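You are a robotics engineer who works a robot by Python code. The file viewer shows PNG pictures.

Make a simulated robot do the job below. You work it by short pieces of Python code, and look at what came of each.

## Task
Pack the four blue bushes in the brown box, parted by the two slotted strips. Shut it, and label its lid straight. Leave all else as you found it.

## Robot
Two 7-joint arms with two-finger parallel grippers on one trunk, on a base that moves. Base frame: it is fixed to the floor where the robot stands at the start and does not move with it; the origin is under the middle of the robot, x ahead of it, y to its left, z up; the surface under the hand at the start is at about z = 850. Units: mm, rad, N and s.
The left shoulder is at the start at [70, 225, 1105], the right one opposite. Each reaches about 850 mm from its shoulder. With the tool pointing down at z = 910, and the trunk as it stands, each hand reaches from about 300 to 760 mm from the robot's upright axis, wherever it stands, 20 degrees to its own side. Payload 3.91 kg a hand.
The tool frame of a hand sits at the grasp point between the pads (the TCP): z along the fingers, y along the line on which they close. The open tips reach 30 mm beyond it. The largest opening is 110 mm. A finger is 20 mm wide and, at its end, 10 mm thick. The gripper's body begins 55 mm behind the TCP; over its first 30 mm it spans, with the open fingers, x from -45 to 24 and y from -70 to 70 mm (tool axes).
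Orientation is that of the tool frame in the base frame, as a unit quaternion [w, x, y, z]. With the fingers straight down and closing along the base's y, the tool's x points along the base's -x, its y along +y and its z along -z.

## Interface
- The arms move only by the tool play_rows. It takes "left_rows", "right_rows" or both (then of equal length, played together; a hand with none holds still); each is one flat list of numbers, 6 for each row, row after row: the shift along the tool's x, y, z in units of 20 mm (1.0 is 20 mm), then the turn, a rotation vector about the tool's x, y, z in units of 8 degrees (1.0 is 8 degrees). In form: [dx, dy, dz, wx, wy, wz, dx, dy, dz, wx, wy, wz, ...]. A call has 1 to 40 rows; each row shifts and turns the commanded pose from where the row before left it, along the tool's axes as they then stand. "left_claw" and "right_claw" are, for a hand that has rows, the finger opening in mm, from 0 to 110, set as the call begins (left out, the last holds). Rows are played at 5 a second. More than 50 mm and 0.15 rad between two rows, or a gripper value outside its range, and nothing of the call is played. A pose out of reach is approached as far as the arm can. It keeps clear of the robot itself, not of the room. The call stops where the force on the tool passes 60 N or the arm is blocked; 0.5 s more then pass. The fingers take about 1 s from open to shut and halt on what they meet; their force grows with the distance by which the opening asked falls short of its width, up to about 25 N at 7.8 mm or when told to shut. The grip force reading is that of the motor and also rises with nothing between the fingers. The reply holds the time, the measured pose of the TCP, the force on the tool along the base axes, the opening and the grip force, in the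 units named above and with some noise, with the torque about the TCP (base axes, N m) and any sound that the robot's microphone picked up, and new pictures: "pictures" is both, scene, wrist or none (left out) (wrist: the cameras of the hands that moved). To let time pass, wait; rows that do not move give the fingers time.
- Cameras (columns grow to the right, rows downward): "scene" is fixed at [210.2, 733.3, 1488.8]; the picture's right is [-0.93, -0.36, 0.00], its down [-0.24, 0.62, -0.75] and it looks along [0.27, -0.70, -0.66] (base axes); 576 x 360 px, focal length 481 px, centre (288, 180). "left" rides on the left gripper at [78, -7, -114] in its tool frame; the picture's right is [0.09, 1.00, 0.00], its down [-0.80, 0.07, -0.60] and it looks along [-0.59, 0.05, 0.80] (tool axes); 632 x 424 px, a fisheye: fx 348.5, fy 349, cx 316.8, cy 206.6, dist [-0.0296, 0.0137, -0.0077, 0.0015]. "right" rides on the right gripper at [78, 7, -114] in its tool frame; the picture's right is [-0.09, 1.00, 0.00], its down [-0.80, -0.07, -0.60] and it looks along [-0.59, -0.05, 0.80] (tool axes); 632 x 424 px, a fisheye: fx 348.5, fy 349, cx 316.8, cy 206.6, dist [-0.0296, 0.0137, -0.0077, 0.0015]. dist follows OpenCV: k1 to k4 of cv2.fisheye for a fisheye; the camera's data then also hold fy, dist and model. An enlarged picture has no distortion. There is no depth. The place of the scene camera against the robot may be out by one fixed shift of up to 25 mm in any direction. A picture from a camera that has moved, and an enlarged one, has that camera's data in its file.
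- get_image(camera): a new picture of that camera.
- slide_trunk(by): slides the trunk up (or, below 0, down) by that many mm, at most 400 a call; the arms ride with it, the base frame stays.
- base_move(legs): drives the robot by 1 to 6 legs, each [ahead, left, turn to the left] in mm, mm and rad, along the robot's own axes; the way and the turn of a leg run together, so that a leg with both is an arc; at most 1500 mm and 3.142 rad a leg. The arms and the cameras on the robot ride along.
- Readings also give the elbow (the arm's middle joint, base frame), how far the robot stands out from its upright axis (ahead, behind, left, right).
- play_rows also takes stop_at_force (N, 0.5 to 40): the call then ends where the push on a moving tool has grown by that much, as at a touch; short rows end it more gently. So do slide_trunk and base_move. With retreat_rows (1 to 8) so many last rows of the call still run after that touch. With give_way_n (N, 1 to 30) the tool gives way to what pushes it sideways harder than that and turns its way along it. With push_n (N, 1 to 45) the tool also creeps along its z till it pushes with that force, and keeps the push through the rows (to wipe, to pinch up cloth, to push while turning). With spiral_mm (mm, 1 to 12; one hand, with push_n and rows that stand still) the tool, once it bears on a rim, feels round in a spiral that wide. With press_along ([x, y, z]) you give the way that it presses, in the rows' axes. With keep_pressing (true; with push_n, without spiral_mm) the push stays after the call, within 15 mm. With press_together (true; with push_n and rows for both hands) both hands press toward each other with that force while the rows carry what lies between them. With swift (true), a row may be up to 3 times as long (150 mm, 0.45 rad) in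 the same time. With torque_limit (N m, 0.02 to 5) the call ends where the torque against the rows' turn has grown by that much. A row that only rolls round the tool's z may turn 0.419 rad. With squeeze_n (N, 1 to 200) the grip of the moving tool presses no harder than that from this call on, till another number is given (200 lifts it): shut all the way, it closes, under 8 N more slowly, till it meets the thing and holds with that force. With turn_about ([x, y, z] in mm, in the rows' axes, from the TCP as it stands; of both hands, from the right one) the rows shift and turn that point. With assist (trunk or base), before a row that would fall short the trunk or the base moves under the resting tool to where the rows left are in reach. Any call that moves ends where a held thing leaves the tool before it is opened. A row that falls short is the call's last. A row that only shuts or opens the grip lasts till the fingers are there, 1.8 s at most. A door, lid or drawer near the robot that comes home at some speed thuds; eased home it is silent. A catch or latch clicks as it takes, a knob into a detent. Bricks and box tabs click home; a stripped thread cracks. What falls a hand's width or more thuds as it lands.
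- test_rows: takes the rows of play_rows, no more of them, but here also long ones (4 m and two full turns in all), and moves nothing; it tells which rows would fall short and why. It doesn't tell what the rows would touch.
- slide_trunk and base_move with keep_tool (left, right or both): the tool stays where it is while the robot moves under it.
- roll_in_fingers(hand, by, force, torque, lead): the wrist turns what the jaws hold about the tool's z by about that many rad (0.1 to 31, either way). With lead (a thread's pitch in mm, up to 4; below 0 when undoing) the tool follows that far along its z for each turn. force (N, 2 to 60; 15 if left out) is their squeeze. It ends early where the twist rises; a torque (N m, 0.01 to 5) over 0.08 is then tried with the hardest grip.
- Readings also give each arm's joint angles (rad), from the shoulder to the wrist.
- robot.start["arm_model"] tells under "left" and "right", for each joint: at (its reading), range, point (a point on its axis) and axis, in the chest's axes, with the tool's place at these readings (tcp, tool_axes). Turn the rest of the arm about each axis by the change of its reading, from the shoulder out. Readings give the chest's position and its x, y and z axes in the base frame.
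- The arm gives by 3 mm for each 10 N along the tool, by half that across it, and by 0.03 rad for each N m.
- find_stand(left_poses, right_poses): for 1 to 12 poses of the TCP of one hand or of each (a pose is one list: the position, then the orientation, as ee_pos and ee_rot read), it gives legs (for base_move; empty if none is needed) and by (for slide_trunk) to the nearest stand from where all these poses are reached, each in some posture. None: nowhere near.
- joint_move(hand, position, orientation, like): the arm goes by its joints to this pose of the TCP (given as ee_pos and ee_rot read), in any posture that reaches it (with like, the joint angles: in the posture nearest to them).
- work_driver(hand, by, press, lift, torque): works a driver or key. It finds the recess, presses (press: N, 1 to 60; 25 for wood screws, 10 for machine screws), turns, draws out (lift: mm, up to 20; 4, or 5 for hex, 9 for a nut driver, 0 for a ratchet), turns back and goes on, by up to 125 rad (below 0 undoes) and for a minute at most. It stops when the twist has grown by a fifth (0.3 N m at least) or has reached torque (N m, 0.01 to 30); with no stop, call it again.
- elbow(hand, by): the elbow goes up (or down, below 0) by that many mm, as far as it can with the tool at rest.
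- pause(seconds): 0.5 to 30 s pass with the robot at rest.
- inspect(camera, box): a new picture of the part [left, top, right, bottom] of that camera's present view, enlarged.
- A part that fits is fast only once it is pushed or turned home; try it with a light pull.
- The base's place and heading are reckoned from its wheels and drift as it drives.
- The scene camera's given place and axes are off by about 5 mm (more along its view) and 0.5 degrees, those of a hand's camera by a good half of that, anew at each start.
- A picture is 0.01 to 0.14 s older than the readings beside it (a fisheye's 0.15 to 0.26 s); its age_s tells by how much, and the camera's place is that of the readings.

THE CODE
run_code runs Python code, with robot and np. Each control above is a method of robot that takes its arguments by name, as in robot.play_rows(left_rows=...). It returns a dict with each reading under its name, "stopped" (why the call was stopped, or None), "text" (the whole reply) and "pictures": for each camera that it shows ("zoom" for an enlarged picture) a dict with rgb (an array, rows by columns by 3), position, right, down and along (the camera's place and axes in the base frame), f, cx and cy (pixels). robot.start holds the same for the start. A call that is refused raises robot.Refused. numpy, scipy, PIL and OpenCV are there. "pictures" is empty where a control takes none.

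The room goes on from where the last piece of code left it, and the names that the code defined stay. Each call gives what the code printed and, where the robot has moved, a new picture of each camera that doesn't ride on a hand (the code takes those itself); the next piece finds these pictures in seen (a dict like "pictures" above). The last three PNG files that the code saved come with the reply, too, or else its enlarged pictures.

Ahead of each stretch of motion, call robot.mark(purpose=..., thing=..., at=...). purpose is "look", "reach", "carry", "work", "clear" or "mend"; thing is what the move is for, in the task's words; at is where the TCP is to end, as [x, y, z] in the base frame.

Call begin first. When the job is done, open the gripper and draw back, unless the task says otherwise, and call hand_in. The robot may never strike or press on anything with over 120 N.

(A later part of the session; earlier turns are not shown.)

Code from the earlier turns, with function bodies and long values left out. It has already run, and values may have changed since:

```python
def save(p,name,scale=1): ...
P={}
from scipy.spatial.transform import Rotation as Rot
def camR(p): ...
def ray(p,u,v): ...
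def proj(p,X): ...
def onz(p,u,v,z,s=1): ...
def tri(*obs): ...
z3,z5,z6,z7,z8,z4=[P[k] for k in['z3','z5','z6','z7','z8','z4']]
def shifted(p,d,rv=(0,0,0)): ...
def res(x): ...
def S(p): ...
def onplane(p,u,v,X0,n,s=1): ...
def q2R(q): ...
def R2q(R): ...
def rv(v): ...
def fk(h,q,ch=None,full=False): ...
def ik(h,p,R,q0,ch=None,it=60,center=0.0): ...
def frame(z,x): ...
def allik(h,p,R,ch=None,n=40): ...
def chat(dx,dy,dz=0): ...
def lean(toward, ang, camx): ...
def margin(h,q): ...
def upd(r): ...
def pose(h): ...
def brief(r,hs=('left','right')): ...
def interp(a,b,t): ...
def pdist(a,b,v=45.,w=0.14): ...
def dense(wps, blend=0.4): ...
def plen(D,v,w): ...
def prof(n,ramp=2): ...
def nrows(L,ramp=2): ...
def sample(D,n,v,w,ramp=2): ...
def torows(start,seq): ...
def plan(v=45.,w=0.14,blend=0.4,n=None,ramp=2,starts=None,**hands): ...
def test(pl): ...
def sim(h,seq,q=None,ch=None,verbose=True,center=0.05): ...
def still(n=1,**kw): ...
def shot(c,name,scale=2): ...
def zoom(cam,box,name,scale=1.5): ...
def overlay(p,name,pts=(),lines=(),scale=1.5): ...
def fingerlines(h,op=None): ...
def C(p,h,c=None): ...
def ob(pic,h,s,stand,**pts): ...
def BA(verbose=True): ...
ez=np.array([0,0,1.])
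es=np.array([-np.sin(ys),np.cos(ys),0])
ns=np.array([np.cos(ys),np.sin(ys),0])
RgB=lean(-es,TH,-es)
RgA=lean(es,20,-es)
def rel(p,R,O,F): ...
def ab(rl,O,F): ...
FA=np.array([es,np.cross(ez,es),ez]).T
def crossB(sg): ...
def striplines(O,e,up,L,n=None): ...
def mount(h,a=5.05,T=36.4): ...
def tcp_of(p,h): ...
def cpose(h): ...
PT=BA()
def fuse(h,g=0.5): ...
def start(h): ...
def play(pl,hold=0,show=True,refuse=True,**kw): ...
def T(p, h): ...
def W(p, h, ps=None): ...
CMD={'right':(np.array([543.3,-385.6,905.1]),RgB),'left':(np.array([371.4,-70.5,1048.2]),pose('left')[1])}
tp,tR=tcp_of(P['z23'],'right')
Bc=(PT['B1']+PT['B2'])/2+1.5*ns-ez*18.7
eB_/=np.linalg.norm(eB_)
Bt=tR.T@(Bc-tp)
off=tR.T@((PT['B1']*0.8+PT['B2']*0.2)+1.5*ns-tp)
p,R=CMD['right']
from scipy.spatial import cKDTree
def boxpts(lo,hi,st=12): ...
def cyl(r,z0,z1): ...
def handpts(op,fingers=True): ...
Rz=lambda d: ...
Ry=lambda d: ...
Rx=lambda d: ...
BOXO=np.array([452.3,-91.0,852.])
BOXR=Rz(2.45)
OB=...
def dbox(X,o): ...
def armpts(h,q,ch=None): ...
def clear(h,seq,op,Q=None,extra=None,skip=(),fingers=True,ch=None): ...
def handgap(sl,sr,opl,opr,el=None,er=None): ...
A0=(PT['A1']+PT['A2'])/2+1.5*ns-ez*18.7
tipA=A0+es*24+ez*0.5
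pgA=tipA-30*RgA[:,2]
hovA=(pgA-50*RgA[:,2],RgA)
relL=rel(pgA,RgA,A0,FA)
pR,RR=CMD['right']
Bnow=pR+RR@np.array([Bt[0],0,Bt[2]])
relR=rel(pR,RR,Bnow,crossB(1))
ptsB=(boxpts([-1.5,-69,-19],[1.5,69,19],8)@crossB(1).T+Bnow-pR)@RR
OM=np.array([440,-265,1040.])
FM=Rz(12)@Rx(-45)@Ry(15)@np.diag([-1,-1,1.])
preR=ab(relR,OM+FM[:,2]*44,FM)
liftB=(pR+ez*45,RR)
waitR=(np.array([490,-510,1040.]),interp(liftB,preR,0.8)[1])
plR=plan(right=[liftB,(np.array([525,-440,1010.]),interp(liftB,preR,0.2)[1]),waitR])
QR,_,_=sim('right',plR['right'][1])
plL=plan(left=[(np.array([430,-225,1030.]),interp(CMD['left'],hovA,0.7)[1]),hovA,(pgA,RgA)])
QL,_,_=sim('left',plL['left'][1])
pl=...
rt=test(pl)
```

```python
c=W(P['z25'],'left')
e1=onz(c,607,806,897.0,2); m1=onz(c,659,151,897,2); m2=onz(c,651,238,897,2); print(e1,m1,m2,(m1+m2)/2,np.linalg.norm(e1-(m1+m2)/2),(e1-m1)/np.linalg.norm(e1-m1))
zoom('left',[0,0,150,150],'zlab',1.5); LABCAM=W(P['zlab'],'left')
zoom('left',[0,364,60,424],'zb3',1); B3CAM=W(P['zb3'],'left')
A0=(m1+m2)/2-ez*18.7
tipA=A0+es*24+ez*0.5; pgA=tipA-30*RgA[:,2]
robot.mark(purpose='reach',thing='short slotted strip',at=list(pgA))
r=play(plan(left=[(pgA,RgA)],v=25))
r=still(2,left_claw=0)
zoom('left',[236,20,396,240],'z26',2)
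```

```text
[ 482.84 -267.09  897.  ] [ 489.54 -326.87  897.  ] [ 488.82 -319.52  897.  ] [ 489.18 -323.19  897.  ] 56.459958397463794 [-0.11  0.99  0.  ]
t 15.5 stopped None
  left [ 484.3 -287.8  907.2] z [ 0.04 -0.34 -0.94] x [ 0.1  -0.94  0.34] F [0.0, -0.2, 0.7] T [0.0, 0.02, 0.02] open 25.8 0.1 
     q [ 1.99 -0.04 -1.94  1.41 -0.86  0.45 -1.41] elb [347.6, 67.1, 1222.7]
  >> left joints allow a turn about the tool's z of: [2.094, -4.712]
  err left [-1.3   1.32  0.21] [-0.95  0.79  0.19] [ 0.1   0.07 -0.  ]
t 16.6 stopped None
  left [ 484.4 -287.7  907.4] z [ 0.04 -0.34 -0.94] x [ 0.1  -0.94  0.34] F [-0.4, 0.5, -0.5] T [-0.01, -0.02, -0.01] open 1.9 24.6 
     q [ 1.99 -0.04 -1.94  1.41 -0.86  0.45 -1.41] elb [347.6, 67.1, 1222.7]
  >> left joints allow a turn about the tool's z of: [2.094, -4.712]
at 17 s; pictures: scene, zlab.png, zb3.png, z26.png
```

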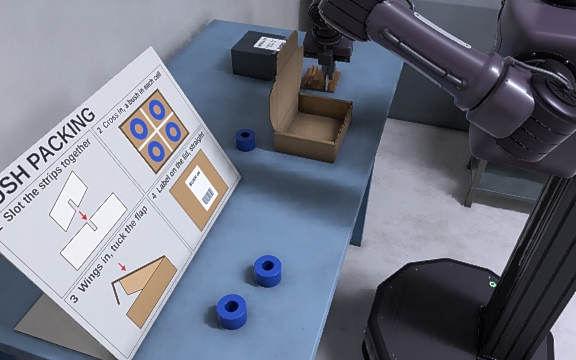

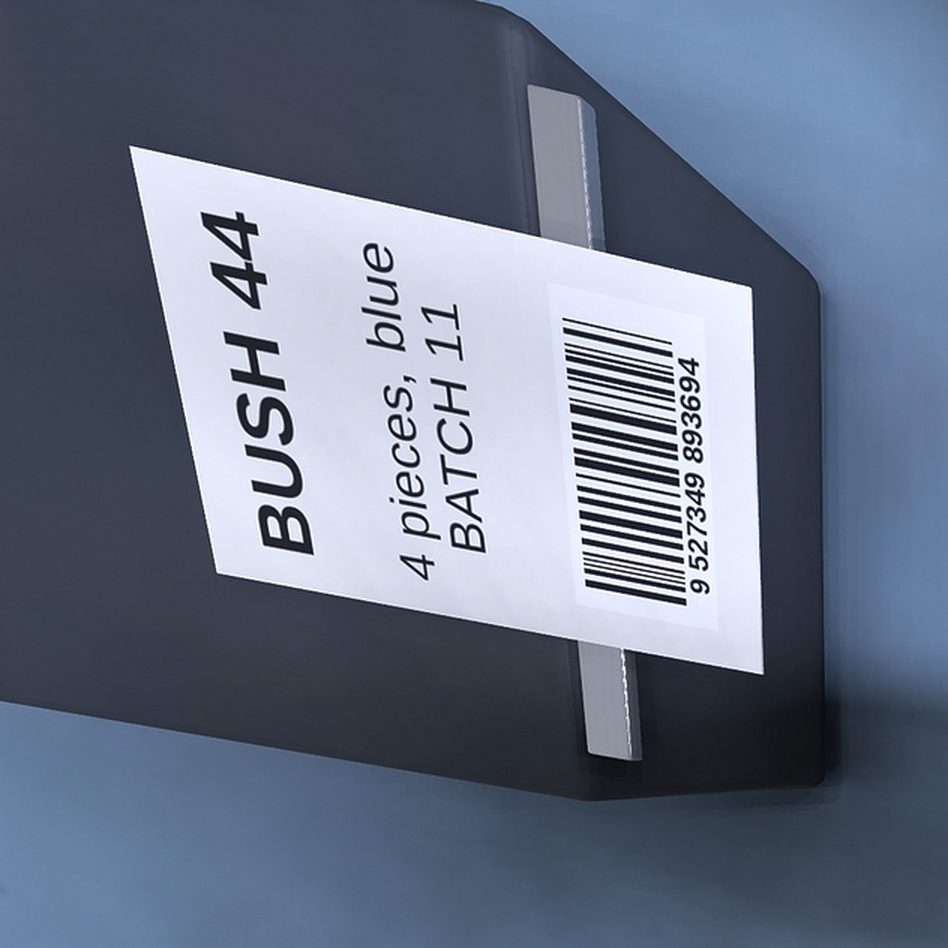

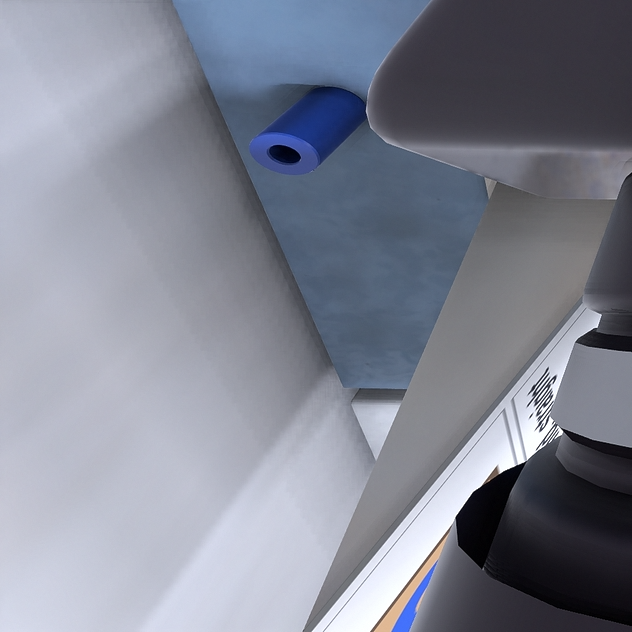

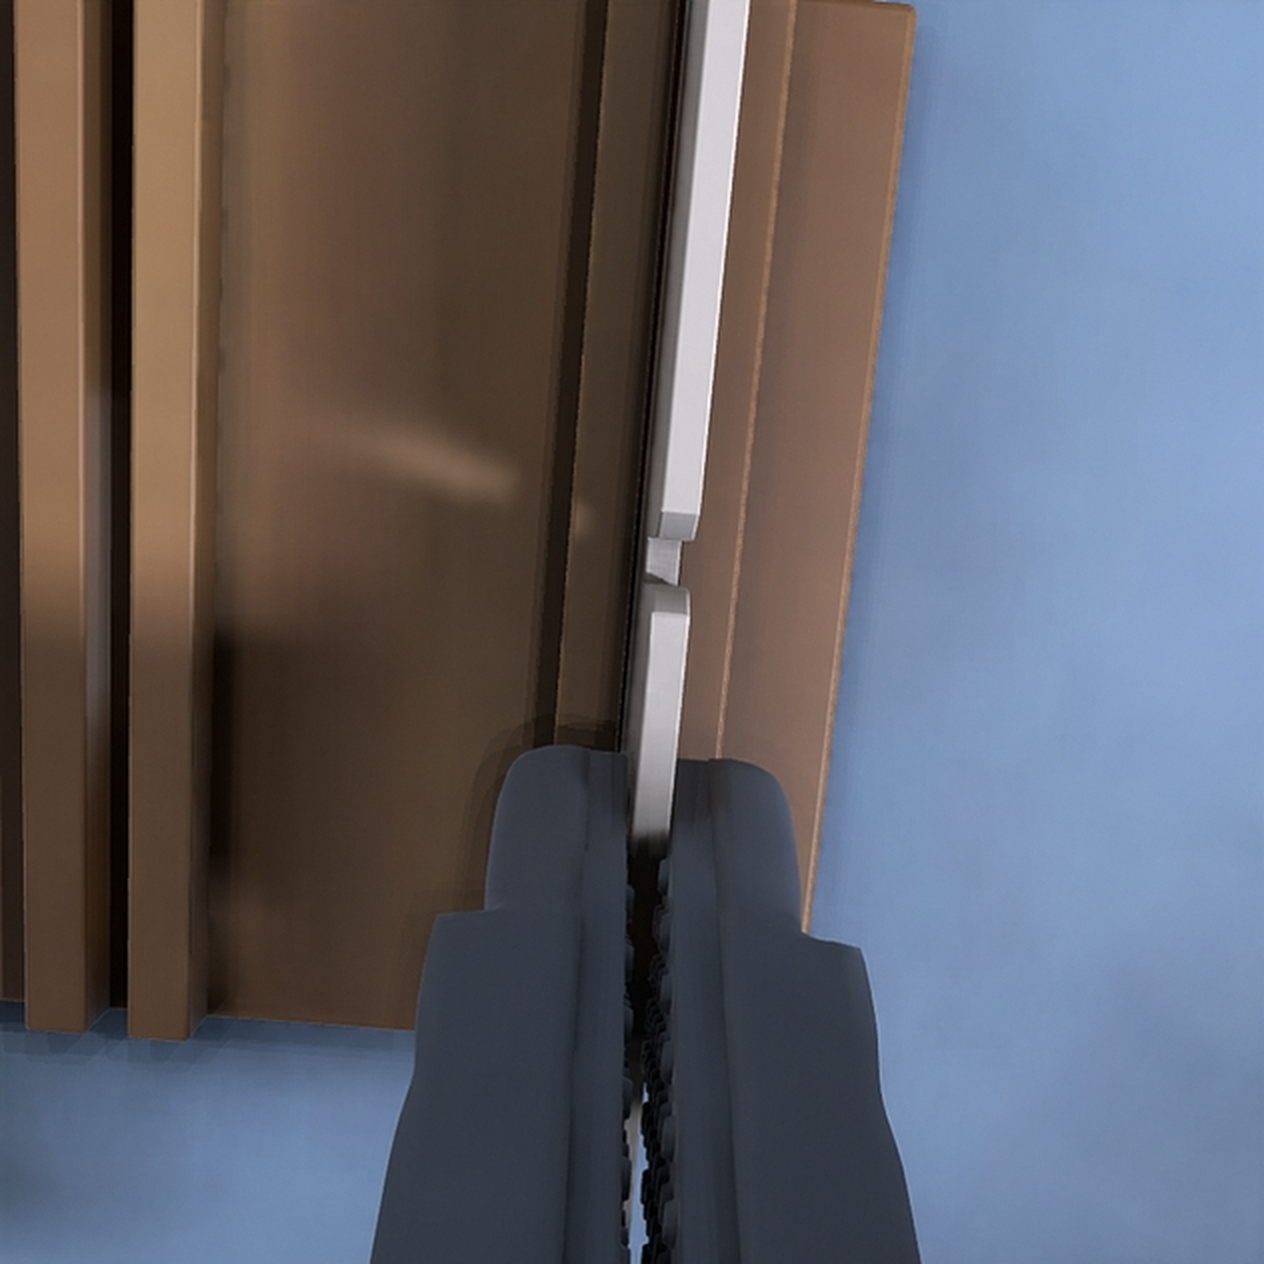

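```python
c=W(P['z26'],'left'); pL,RL=CMD['left']
m1=onz(c,681,513,897,2); m2=onz(c,669,614,897,2); A0=(m1+m2)/2-ez*18.7; print(m1,m2,A0,RL.T@(A0-pL))
A0=A0-RL[:,1]*((A0-pL)@RL[:,1])
relL=rel(pL,RL,A0,FA)
ptsA=(boxpts([-56.5,-1.5,-19],[56.5,1.5,19],6)@FA.T+A0-pL)@RL
print('label',[onz(LABCAM,u,v,926,1.5) for u,v in[(130,146),(752,288),(764,674),(217,572)]])
print('bush4',onz(B3CAM,284,154,882,1),tri((B3CAM,284,154,1),(C(P['z13'],'right'),622,538,1.5)))
mateL=ab(relL,OM,FM); preR=ab(relR,OM+FM[:,2]*45,FM)
liftA=(pL+ez*50,RL)
for via in([],[(preR[0]+FM[:,1]*80-FM[:,2]*10,preR[1])],[(preR[0]+FM[:,1]*75-FM[:,2]*40,preR[1])]):
    pl=plan(left=[liftA,mateL],right=via+[preR],blend=0.5); print(len(pl['left'][1]))
    handgap(pl['left'][1],pl['right'][1],2,2,ptsA,ptsB)
QL,_,_=sim('left',pl['left'][1]); clear('left',pl['left'][1],2,QL,ptsA); QR,_,_=sim('right',pl['right'][1]); clear('right',pl['right'][1],2,QR,ptsB)
```

```text
[ 489.24 -328.03  897.  ] [ 488.67 -320.52  897.  ] [ 488.95 -324.27  878.3 ] [23.7   0.03 39.2 ]
label [array([ 695.05, -361.67,  926.  ]), array([ 602.78, -362.37,  926.  ]), array([ 601.86, -302.44,  926.  ]), array([ 694.07, -301.19,  926.  ])]
bush4 [834.62 124.32 882.  ] (array([825.94, 112.63, 886.77]), array([0.73, 0.73]))
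16
hand gap [70 48 37 33 28 16  5  2  2  1  1  2  3  3  6  7]
16
hand gap [68 53 47 47 41 30 21 15 10  8  4  4  8 13  9  7]
16
hand gap [69 51 45 44 43 34 25 17 10  4  1  0  5  7  7  7]
sim left maxerr 0.0 min margin 0.35 [ 2.   -0.05 -1.92  1.38 -0.89  0.47 -1.43] end [ 1.88  0.47 -1.37  2.01 -1.02  0.08  0.4 ]
clear left {'lid': (6.0, 3), 'flap': (22.0, 4), 'rack': (1.0, 0), 'table': (21.0, 0)}
sim right maxerr 0.0 min margin 0.54 [-0.61  1.73  0.33  1.45  0.39  1.47 -0.74] end [-0.57  1.95  0.32  1.92  0.59  1.04 -1.1 ]
clear right {'flap': (79.0, 15)}
at 17 s; pictures: none, as the robot has not moved
```

```python
def pad(pl,n,lead=0):
    return {h:(s,[s]*lead+q+[q[-1]]*(n-lead-len(q))) for h,(s,q) in pl.items()}
liftA=(pL+ez*45-es*10,RL)
a=plan(left=[liftA,mateL],blend=0.45); b=plan(right=[(preR[0]+FM[:,1]*95+FM[:,2]*14,preR[1]),preR],blend=0.45,v=30,n=19)
pl={**pad(a,19),**b}
handgap(pl['left'][1],pl['right'][1],2,2,ptsA,ptsB); clear('left',pl['left'][1],2,None,ptsA); QR,_,_=sim('right',pl['right'][1]); clear('right',pl['right'][1],2,QR,ptsB); rt=test(pl)
```

```text
hand gap [66 54 50 50 43 36 30 26 23 19 16 16 17 20 18 12 10  8  7]
clear left {'lid': (10.0, 3), 'flap': (29.0, 4), 'rack': (1.0, 0), 'table': (21.0, 0)}
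sim right maxerr 0.0 min margin 0.54 [-0.61  1.73  0.33  1.45  0.39  1.47 -0.73] end [-0.57  1.95  0.32  1.92  0.59  1.04 -1.1 ]
clear right {'flap': (79.0, 16)}
TEST n= 19 every row is in reach
at 17 s; pictures: scene
```

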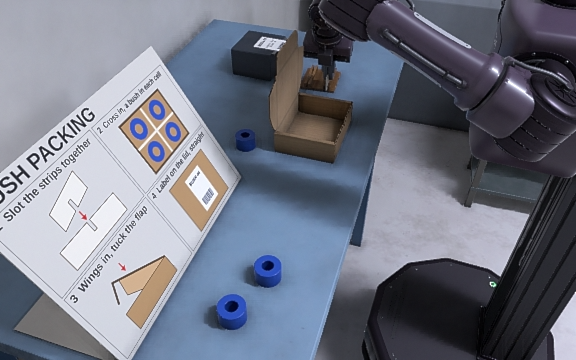

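```python
robot.mark(purpose='carry',thing='the two slotted strips, slot to slot',at=list(preR[0]))
r=play(pl,hold=2)
shot('left','l3'); zoom('left',[256,70,396,210],'z27',2); zoom('right',[216,120,416,320],'z28',2)
```

```text
t 21.6 stopped None
  left [ 408.2 -244.7 1065.8] z [ 0.23 -0.67 -0.71] x [0.96 0.27 0.07] F [0.4, -0.9, -0.2] T [-0.01, 0.01, 0.02] open 1.9 25.7 
     q [ 1.87  0.47 -1.35  2.03 -1.04  0.07  0.4 ] elb [338.6, 213.4, 1193.9]
  right [ 452.9 -296.9 1096.5] z [-0.03  1.   -0.07] x [0.18 0.07 0.98] F [0.0, 0.2, 0.6] T [-0.02, 0.0, -0.01] open 1.8 25.0 
     q [-0.54  1.99  0.26  1.92  0.67  1.03 -1.06] elb [152.6, -627.1, 1203.5]
  >> left joints allow a turn about the tool's z of: [4.014, -2.618] | right joints allow a turn about the tool's z of: [4.363, -2.269]
  err left [ 0.06  0.32 -0.36] [-1.18  0.14 -0.37] [ 0.19 -0.22  0.09]
  err right [ 1.59  0.22 -0.71] [ 1.15  1.12 -0.39] [ 0.06  0.18 -0.11]
at 22 s; pictures: scene, l3.png, z27.png, z28.png
```

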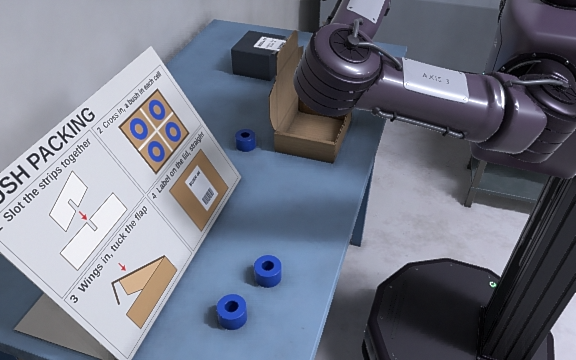

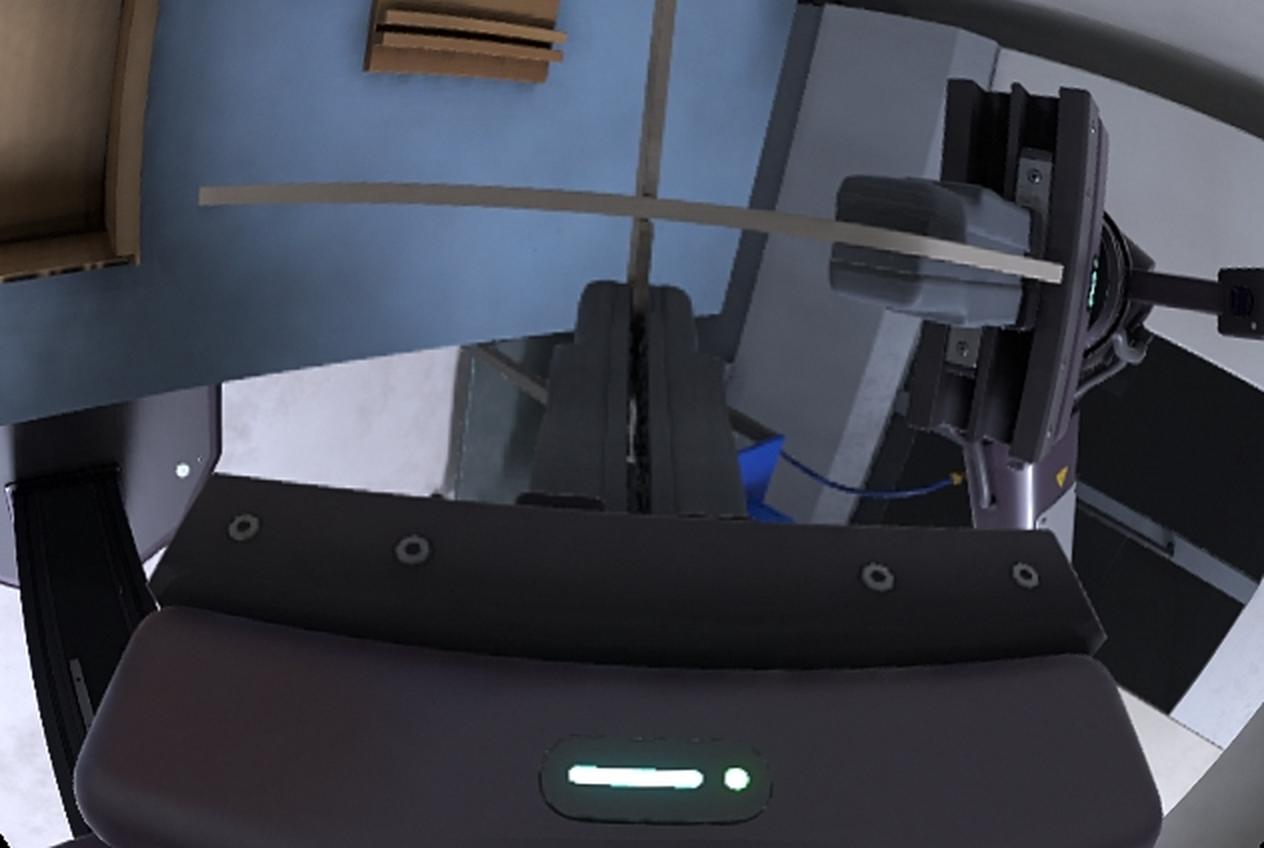

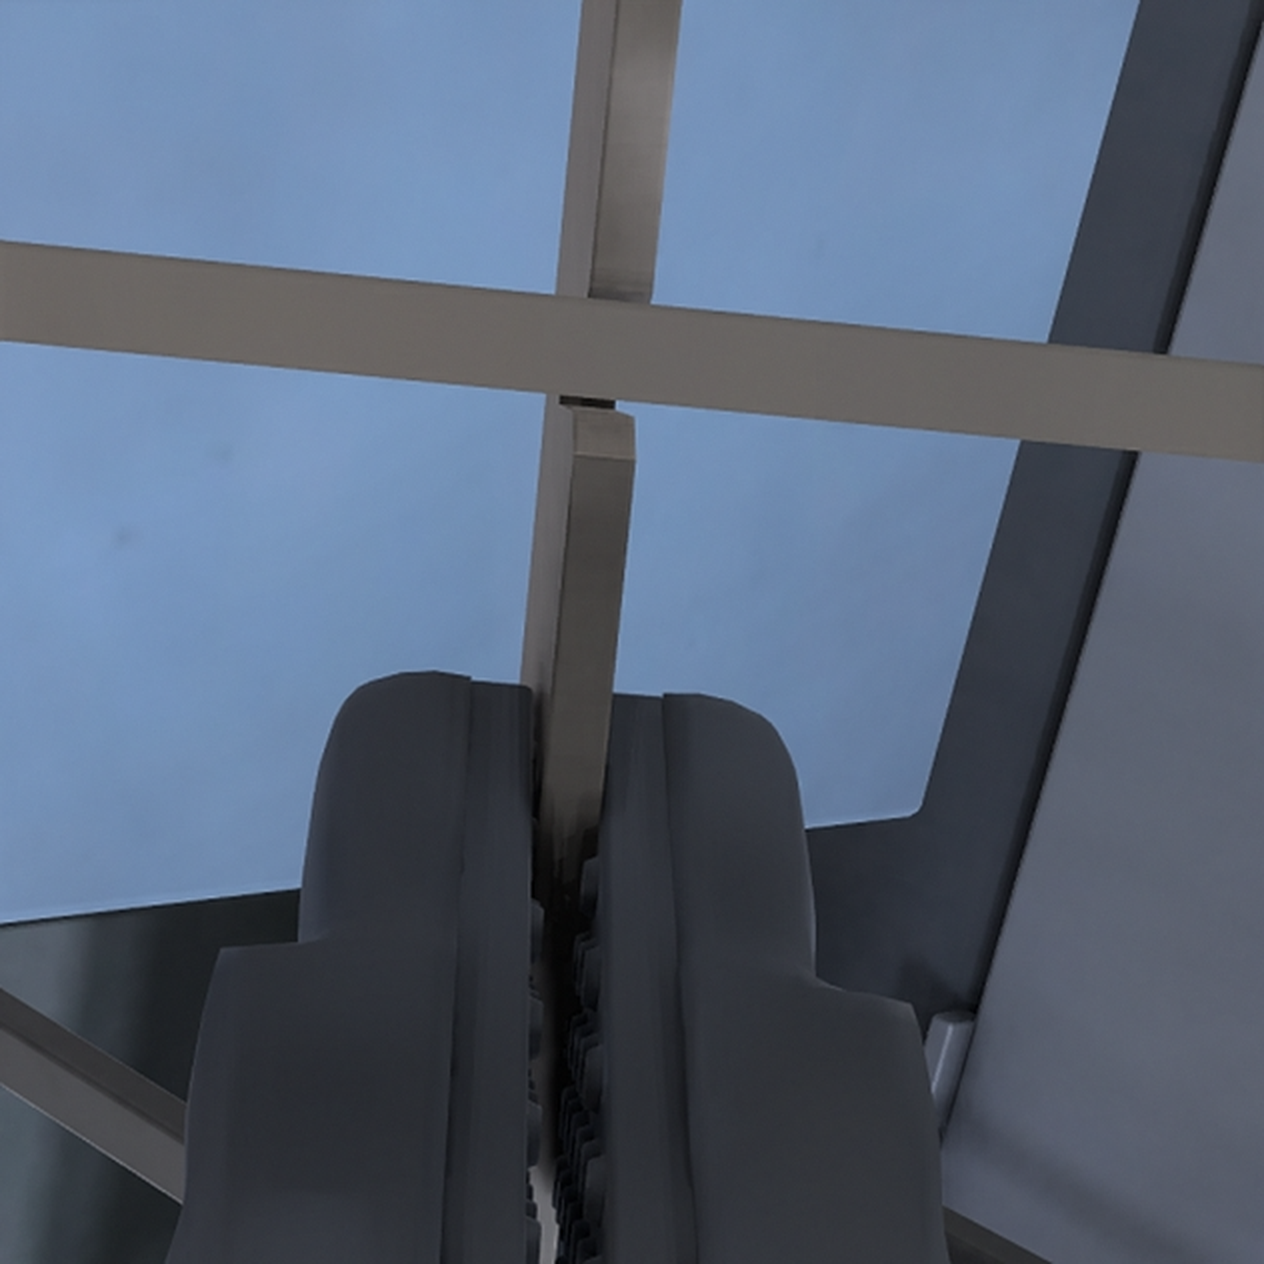

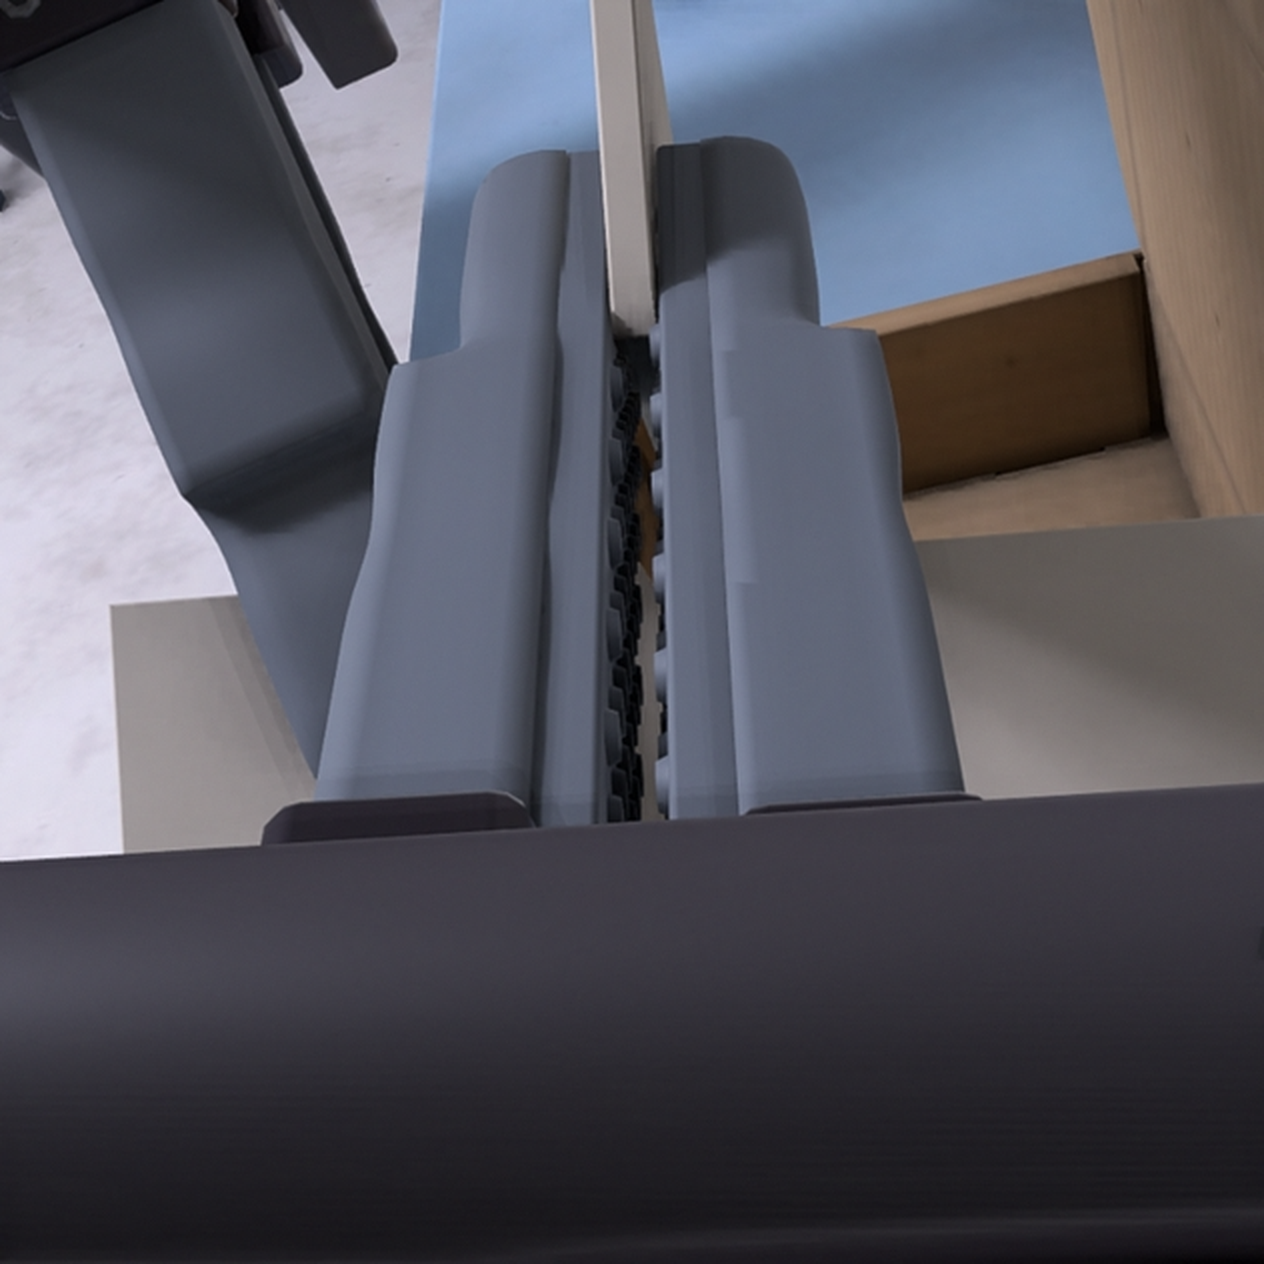

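```python
zoom('left',[75,70,135,130],'z29',1); zoom('left',[495,100,555,160],'z30',1)
def incross(p):
    q=T(p,'left'); q['position']=relL[0]+relL[1]@q['position']
    for k in['right','down','along']: q[k]=relL[1]@q[k]
    return q
c=incross(P['z27']); print('cam',c['position'])
print('B edges',[onz(c,u,v,64,2) for u,v in[(0,240),(0,340),(1263,365),(1263,463)]])
print('A mouth',onz(c,573,455,18.7,2),onz(c,635,461,18.7,2),onz(c,614,0,18.7,2),onz(c,681,0,18.7,2))
c=incross(P['l3']); print(onz(c,200,196,64,2),onz(c,1063,273,64,2))
```

```text
cam [  0.12  -6.9  162.05]
B edges [array([ -2.31, -21.76,  64.  ]), array([  0.72, -21.65,  64.  ]), array([-2.1 , 18.96, 64.  ]), array([ 0.94, 19.45, 64.  ])]
A mouth [ 3.83 -1.31 18.7 ] [ 3.85  1.65 18.7 ] [-16.27  -1.26  18.7 ] [-16.55   1.78  18.7 ]
[ -1.08 -73.06  64.  ] [-0.75 67.26 64.  ]
at 22 s; pictures: z29.png, z30.png
```

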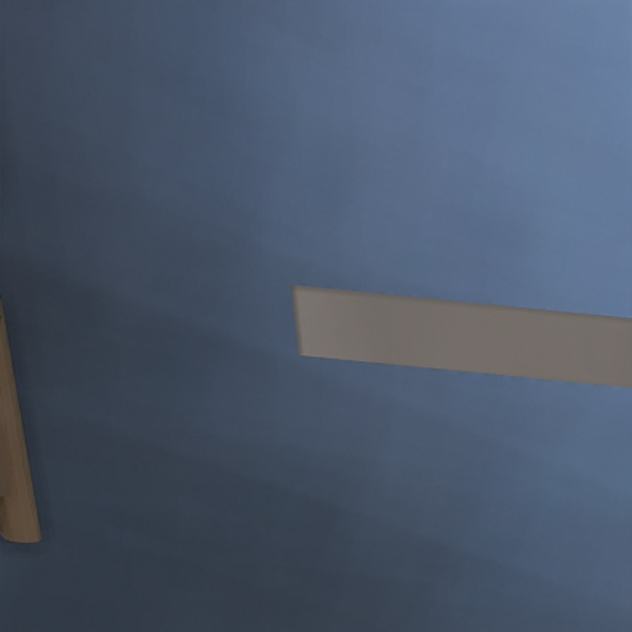

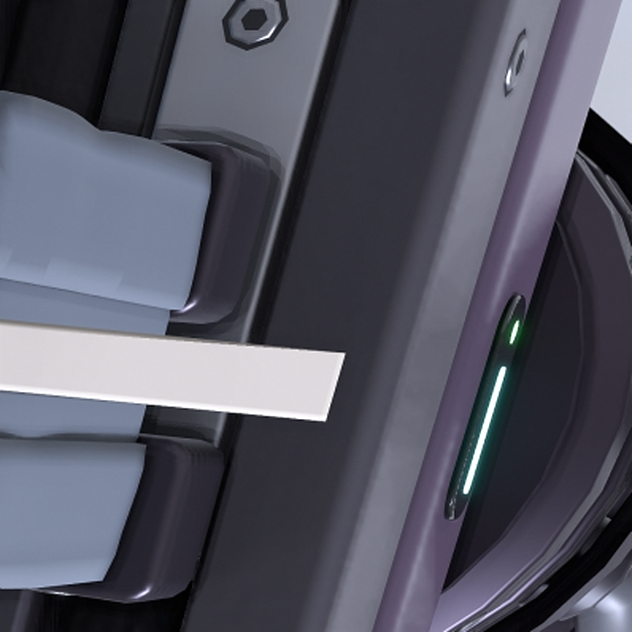

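```python
a=onz(incross(P['z29']),297,320,65.6,1); b=onz(incross(P['z30']),335,387,65.6,1); print(a,b,np.linalg.norm(a-b),(a+b)/2)
mid=(a+b)/2; pR,RR=CMD['right']
corr=FM@np.array([0.1-mid[0],0.2-mid[1],0]); print(corr)
tgt=pR+corr-FM[:,2]*46.6
robot.mark(purpose='work',thing='slot the two strips together',at=list(tgt))
r=play(plan(right=[(pR+corr-FM[:,2]*8,RR),(tgt,RR)],v=5,ramp=1),hold=2,stop_at_force=7); print(r['left_ft_force'],FM.T@r['right_ft_force'])
zoom('left',[256,70,396,210],'z31',1.5); shot('left','l4'); shot('right','r4')
```

```text
[ -1.03 -72.18  65.6 ] [-0.38 65.84 65.6 ] 138.0240977104777 [-0.71 -3.17 65.6 ]
[-0.3  -2.35  2.53]
t 24.4 stopped None
  right [ 446.6 -332.7 1068. ] z [-0.03  1.   -0.07] x [0.18 0.07 0.98] F [-1.0, 1.4, -1.5] T [0.04, -0.01, 0.02] open 1.8 25.2 
     q [-0.5   1.93  0.14  1.89  0.67  1.12 -1.12] elb [139.2, -633.7, 1189.1]
  >> right joints allow a turn about the tool's z of: [4.538, -2.094]
  err right [0.36 0.21 0.25] [-1.49  1.32  2.  ] [-0.05 -0.09  0.05]
[1.0, -1.6, -0.6] [ 0.68 -2.18 -0.13]
at 24 s; pictures: scene, z31.png, l4.png, r4.png
```

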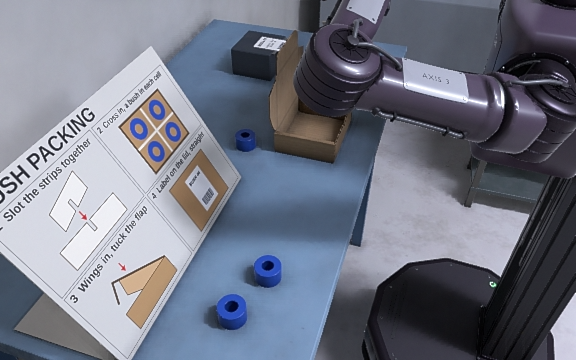

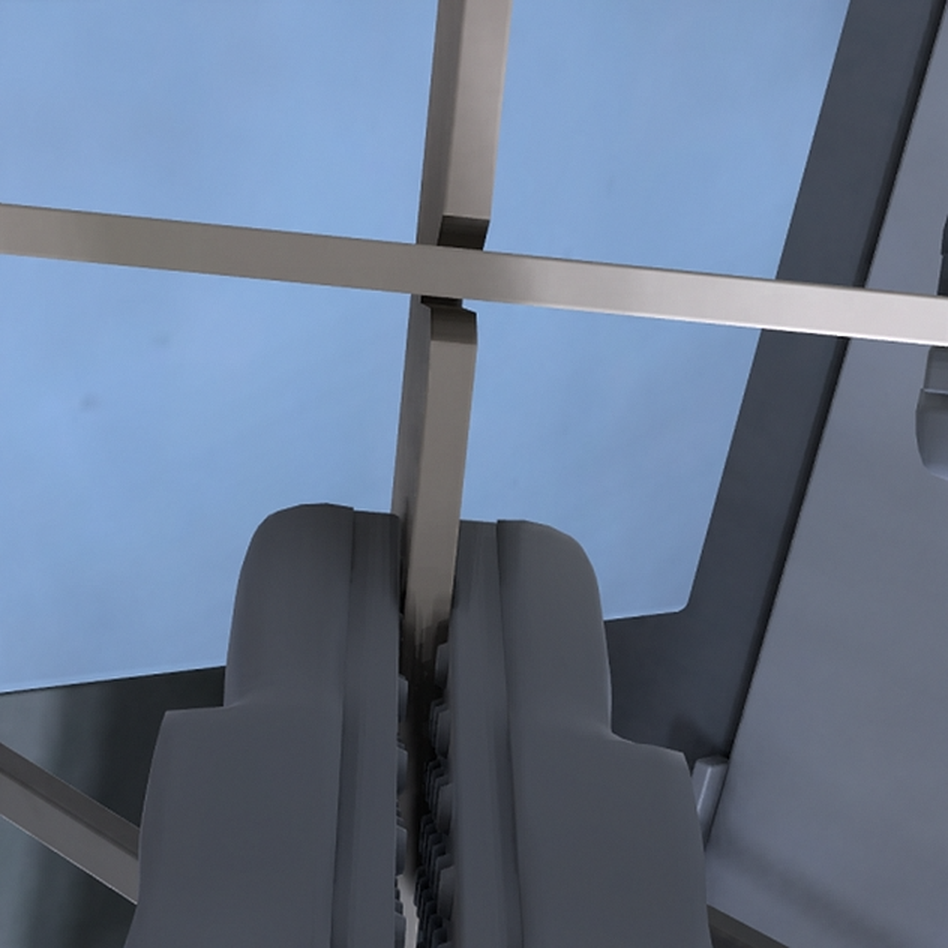

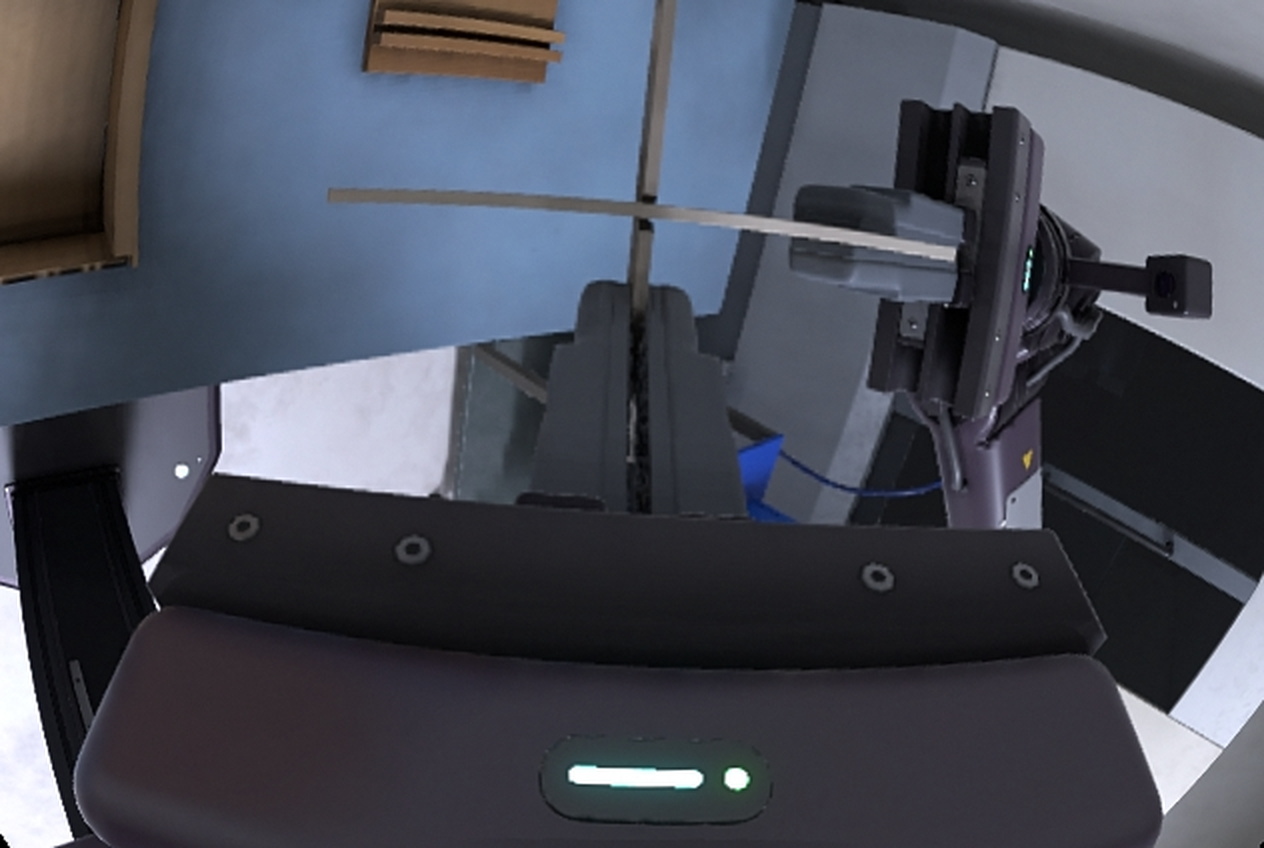

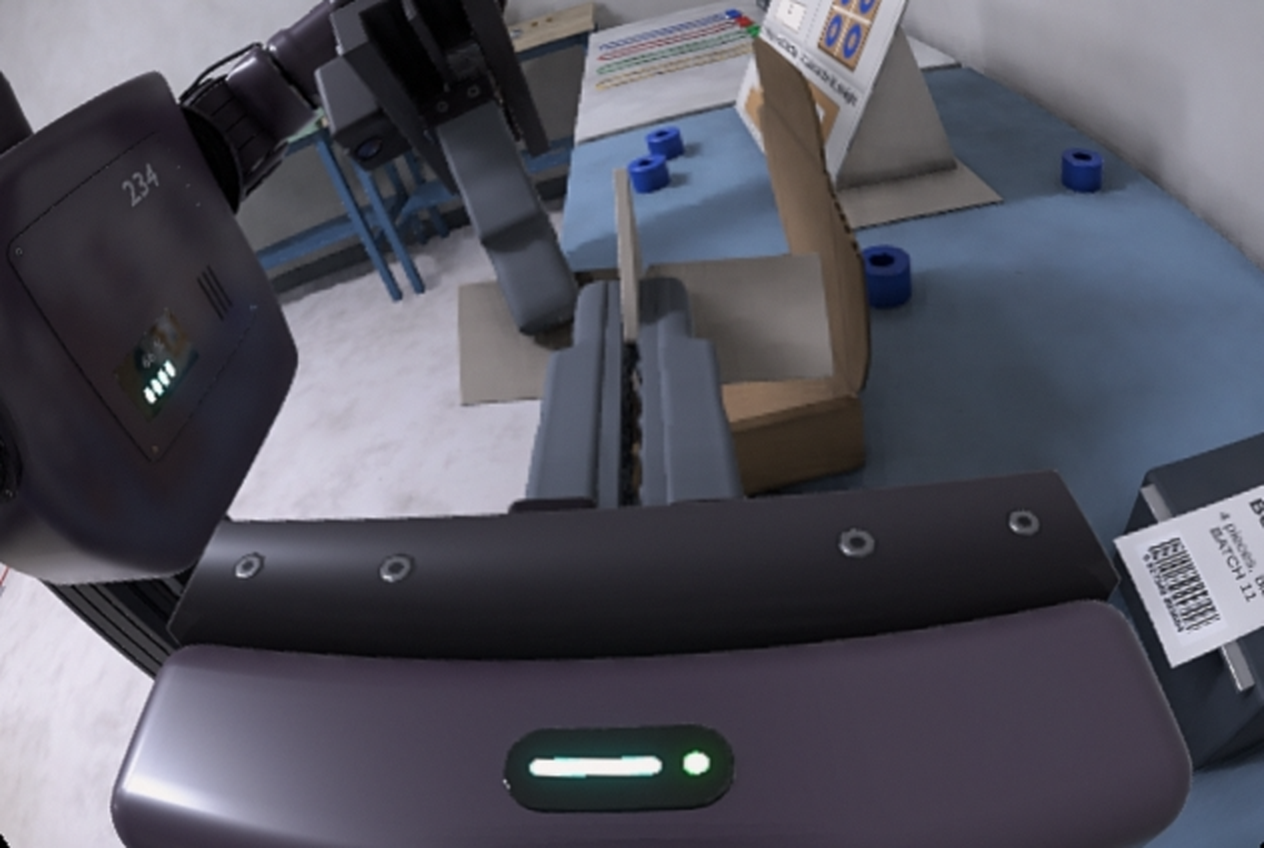

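```python
zoom('left',[140,70,200,130],'z29',1); zoom('left',[450,95,510,155],'z30',1)
zoom('right',[400,30,600,180],'z32',2); R32=W(P['z32'],'right')
```

```text
at 24 s; pictures: z29.png, z30.png, z32.png
```

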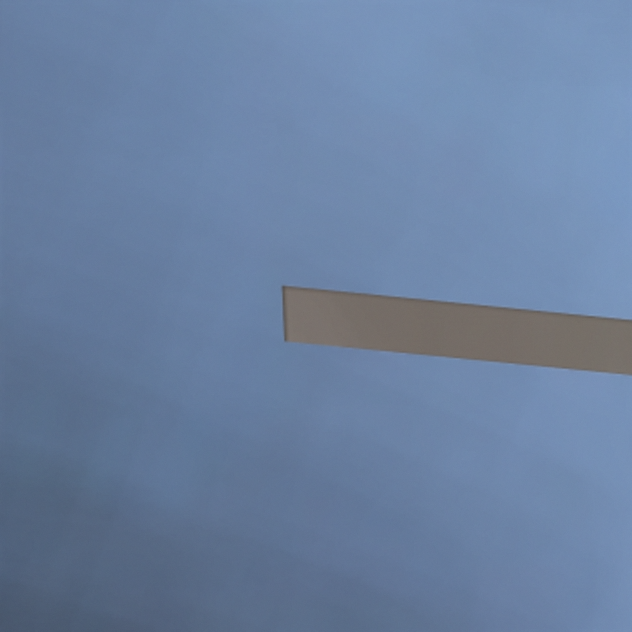

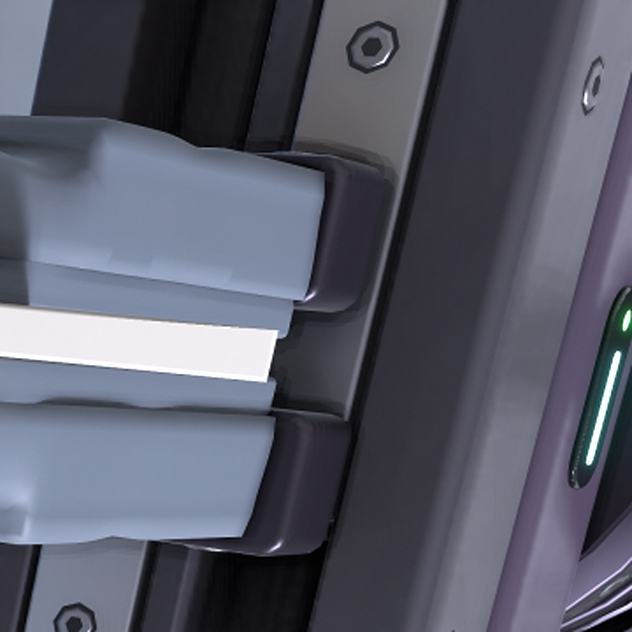

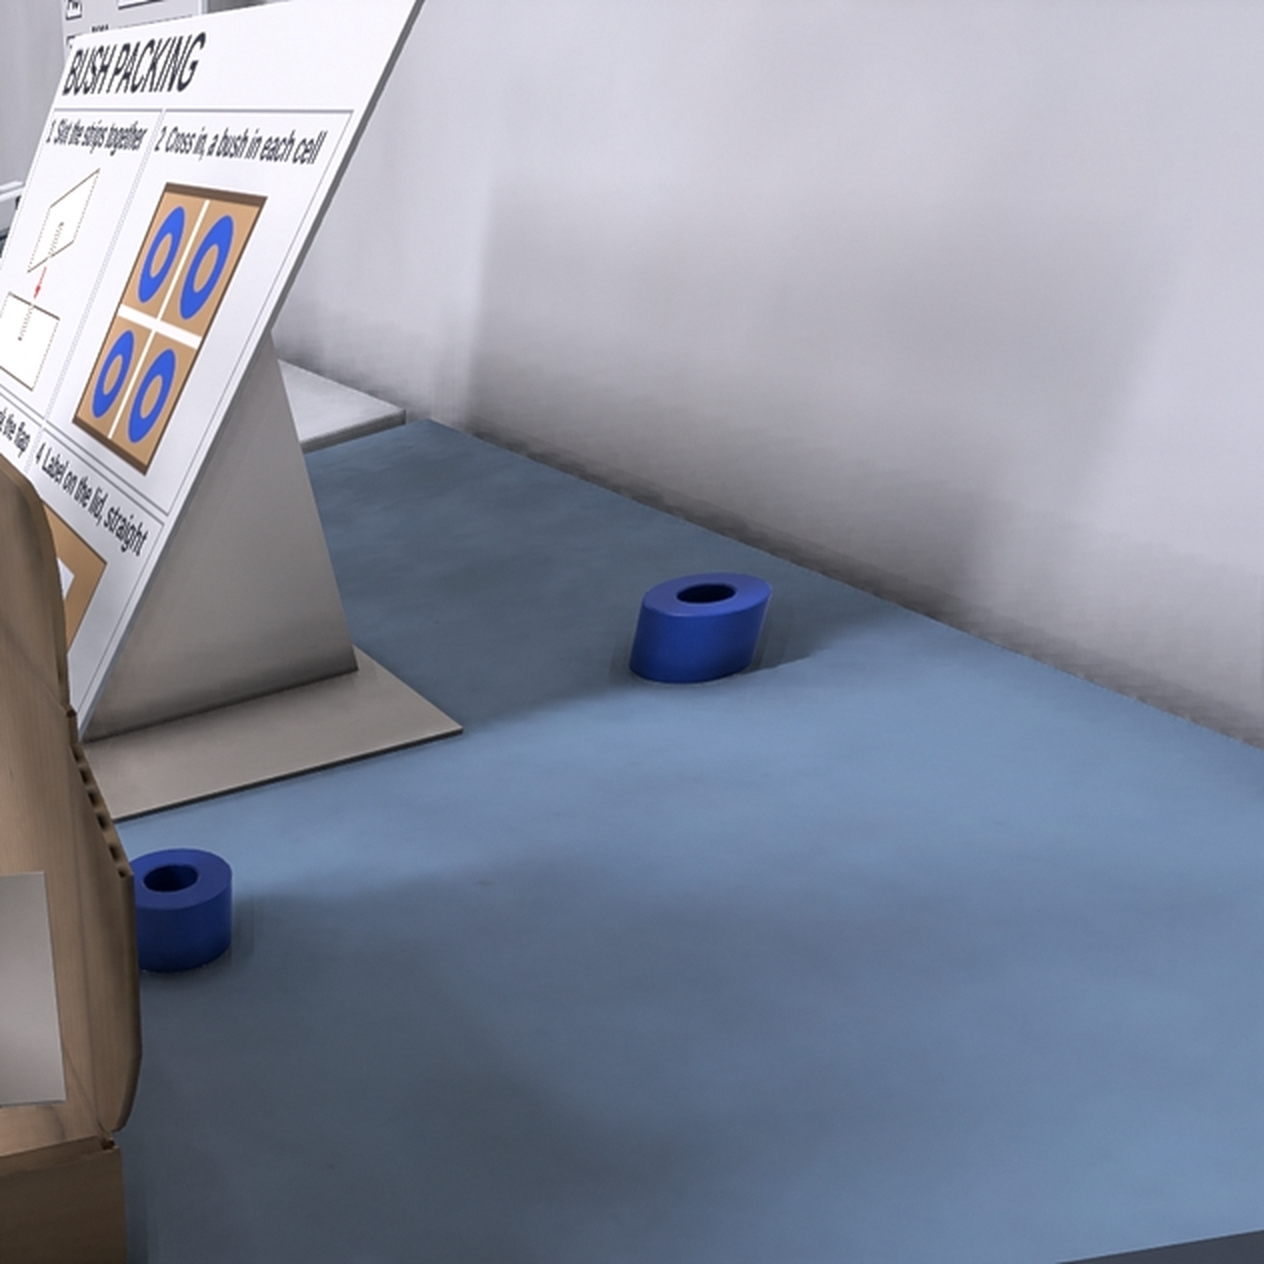

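```python
a=onz(incross(P['z29']),284,314,19,1); b=onz(incross(P['z30']),272,356,19,1); L_=np.linalg.norm(a-b); print(a,b,L_,'top at u=',162.05-(162.05-19)*138/L_)
print('bush4',tri((R32,706,593,2),(B3CAM,284,154,1),(C(P['z13'],'right'),622,538,1.5)),onz(R32,706,593,882,2))
print('bush3',onz(R32,171,878,882,2),tri((R32,171,878,2),(S(z5),88,467,2)))
print('foot',onz(R32,462,733,852,2),onz(R32,115,822,852,2),onz(R32,357,668,854,2),'table far',onz(R32,428,418,852,2),onz(R32,1263,748,852,2))
```

```text
[ -0.79 -68.85  19.  ] [-0.08 69.5  19.  ] 138.35179526111088 top at u= 19.363741663105515
bush4 (array([827.43, 114.55, 886.28]), array([0.69, 0.45, 1.06])) [834.   125.09 882.  ]
bush3 [580.06  -2.06 882.  ] (array([581.43,   1.56, 880.03]), array([0.53, 0.53]))
foot [735.11 110.98 852.  ] [582.71 105.54 852.  ] [722.32 197.2  854.  ] table far [900.45 557.44 852.  ] [926.05 -27.17 852.  ]
at 24 s; pictures: none, as the robot has not moved
```

```python
BOXO=np.array([452.2,-90.5,852.]); bx,by=BOXR[:,0],BOXR[:,1]
FB=np.array([-bx,-by,ez]).T
ptsX=np.vstack([ptsA,(boxpts([-1.5,-69,-19],[1.5,69,19],6)-relL[0])@relL[1]])
hovX=ab(relL,BOXO-bx*2+ez*(22+58),FB)
pR,RR=CMD['right']; backR=(pR-RR[:,2]*70,RR)
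via=(np.array([395,-130,1020.]),interp(CMD['left'],hovX,0.75)[1])
a=plan(left=[via,hovX],v=30,w=0.11); n=len(a['left'][1]); b=plan(right=[backR],v=30); nb=len(b['right'][1]); print(n,nb)
pl={**pad(a,n+7,7),**pad(b,n+7,3)}
handgap(pl['left'][1],pl['right'][1],2,24,ptsX); QL,_,_=sim('left',pl['left'][1]); clear('left',pl['left'][1],2,QL,ptsX); rt=test(pl)
```

```text
10 5
hand gap [ 10  10  10  10  10  25  39  53  67  89 113 139 165 189 213 219 221]
sim left maxerr 0.0 min margin 0.18 [ 2.25  0.42 -1.69  2.11 -1.28  0.28  0.27] end [ 2.28  0.35 -1.87  2.12 -1.26  0.2   0.22]
clear left {'lid': (8.0, 16), 'flap': (28.0, 11), 'box': (10.0, 16), 'table': (61.0, 16)}
TEST n= 17 every row is in reach
at 24 s; pictures: scene
```

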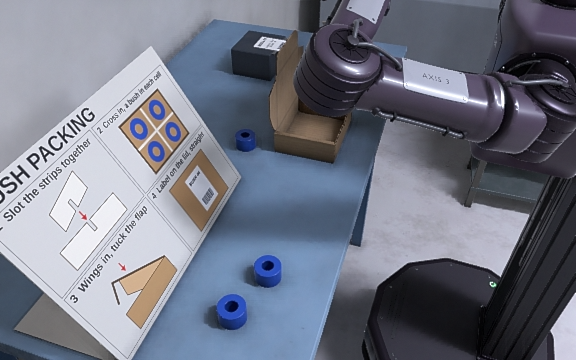

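```python
robot.mark(purpose='clear',thing='long slotted strip',at=list(backR[0]))
r=play(pad(b,nb+3,3),right_claw=24)
shot('left','l5',1.5); zoom('right',[216,100,436,320],'z33',1.5)
```

```text
t 27.5 stopped None
  right [ 448.5 -403.  1072.2] z [-0.03  1.   -0.07] x [0.18 0.07 0.98] F [0.4, 0.0, 0.0] T [-0.02, 0.0, 0.01] open 24.0 0.0 
     q [-0.43  1.8   0.11  1.74  0.68  1.33 -1.04] elb [115.5, -646.4, 1159.4]
  >> right joints allow a turn about the tool's z of: [4.538, -2.443]
  err right [ 0.07 -0.53 -0.68] [ 0.76  1.1  -0.17] [-0.04  0.04 -0.07]
at 28 s; pictures: scene, l5.png, z33.png
```

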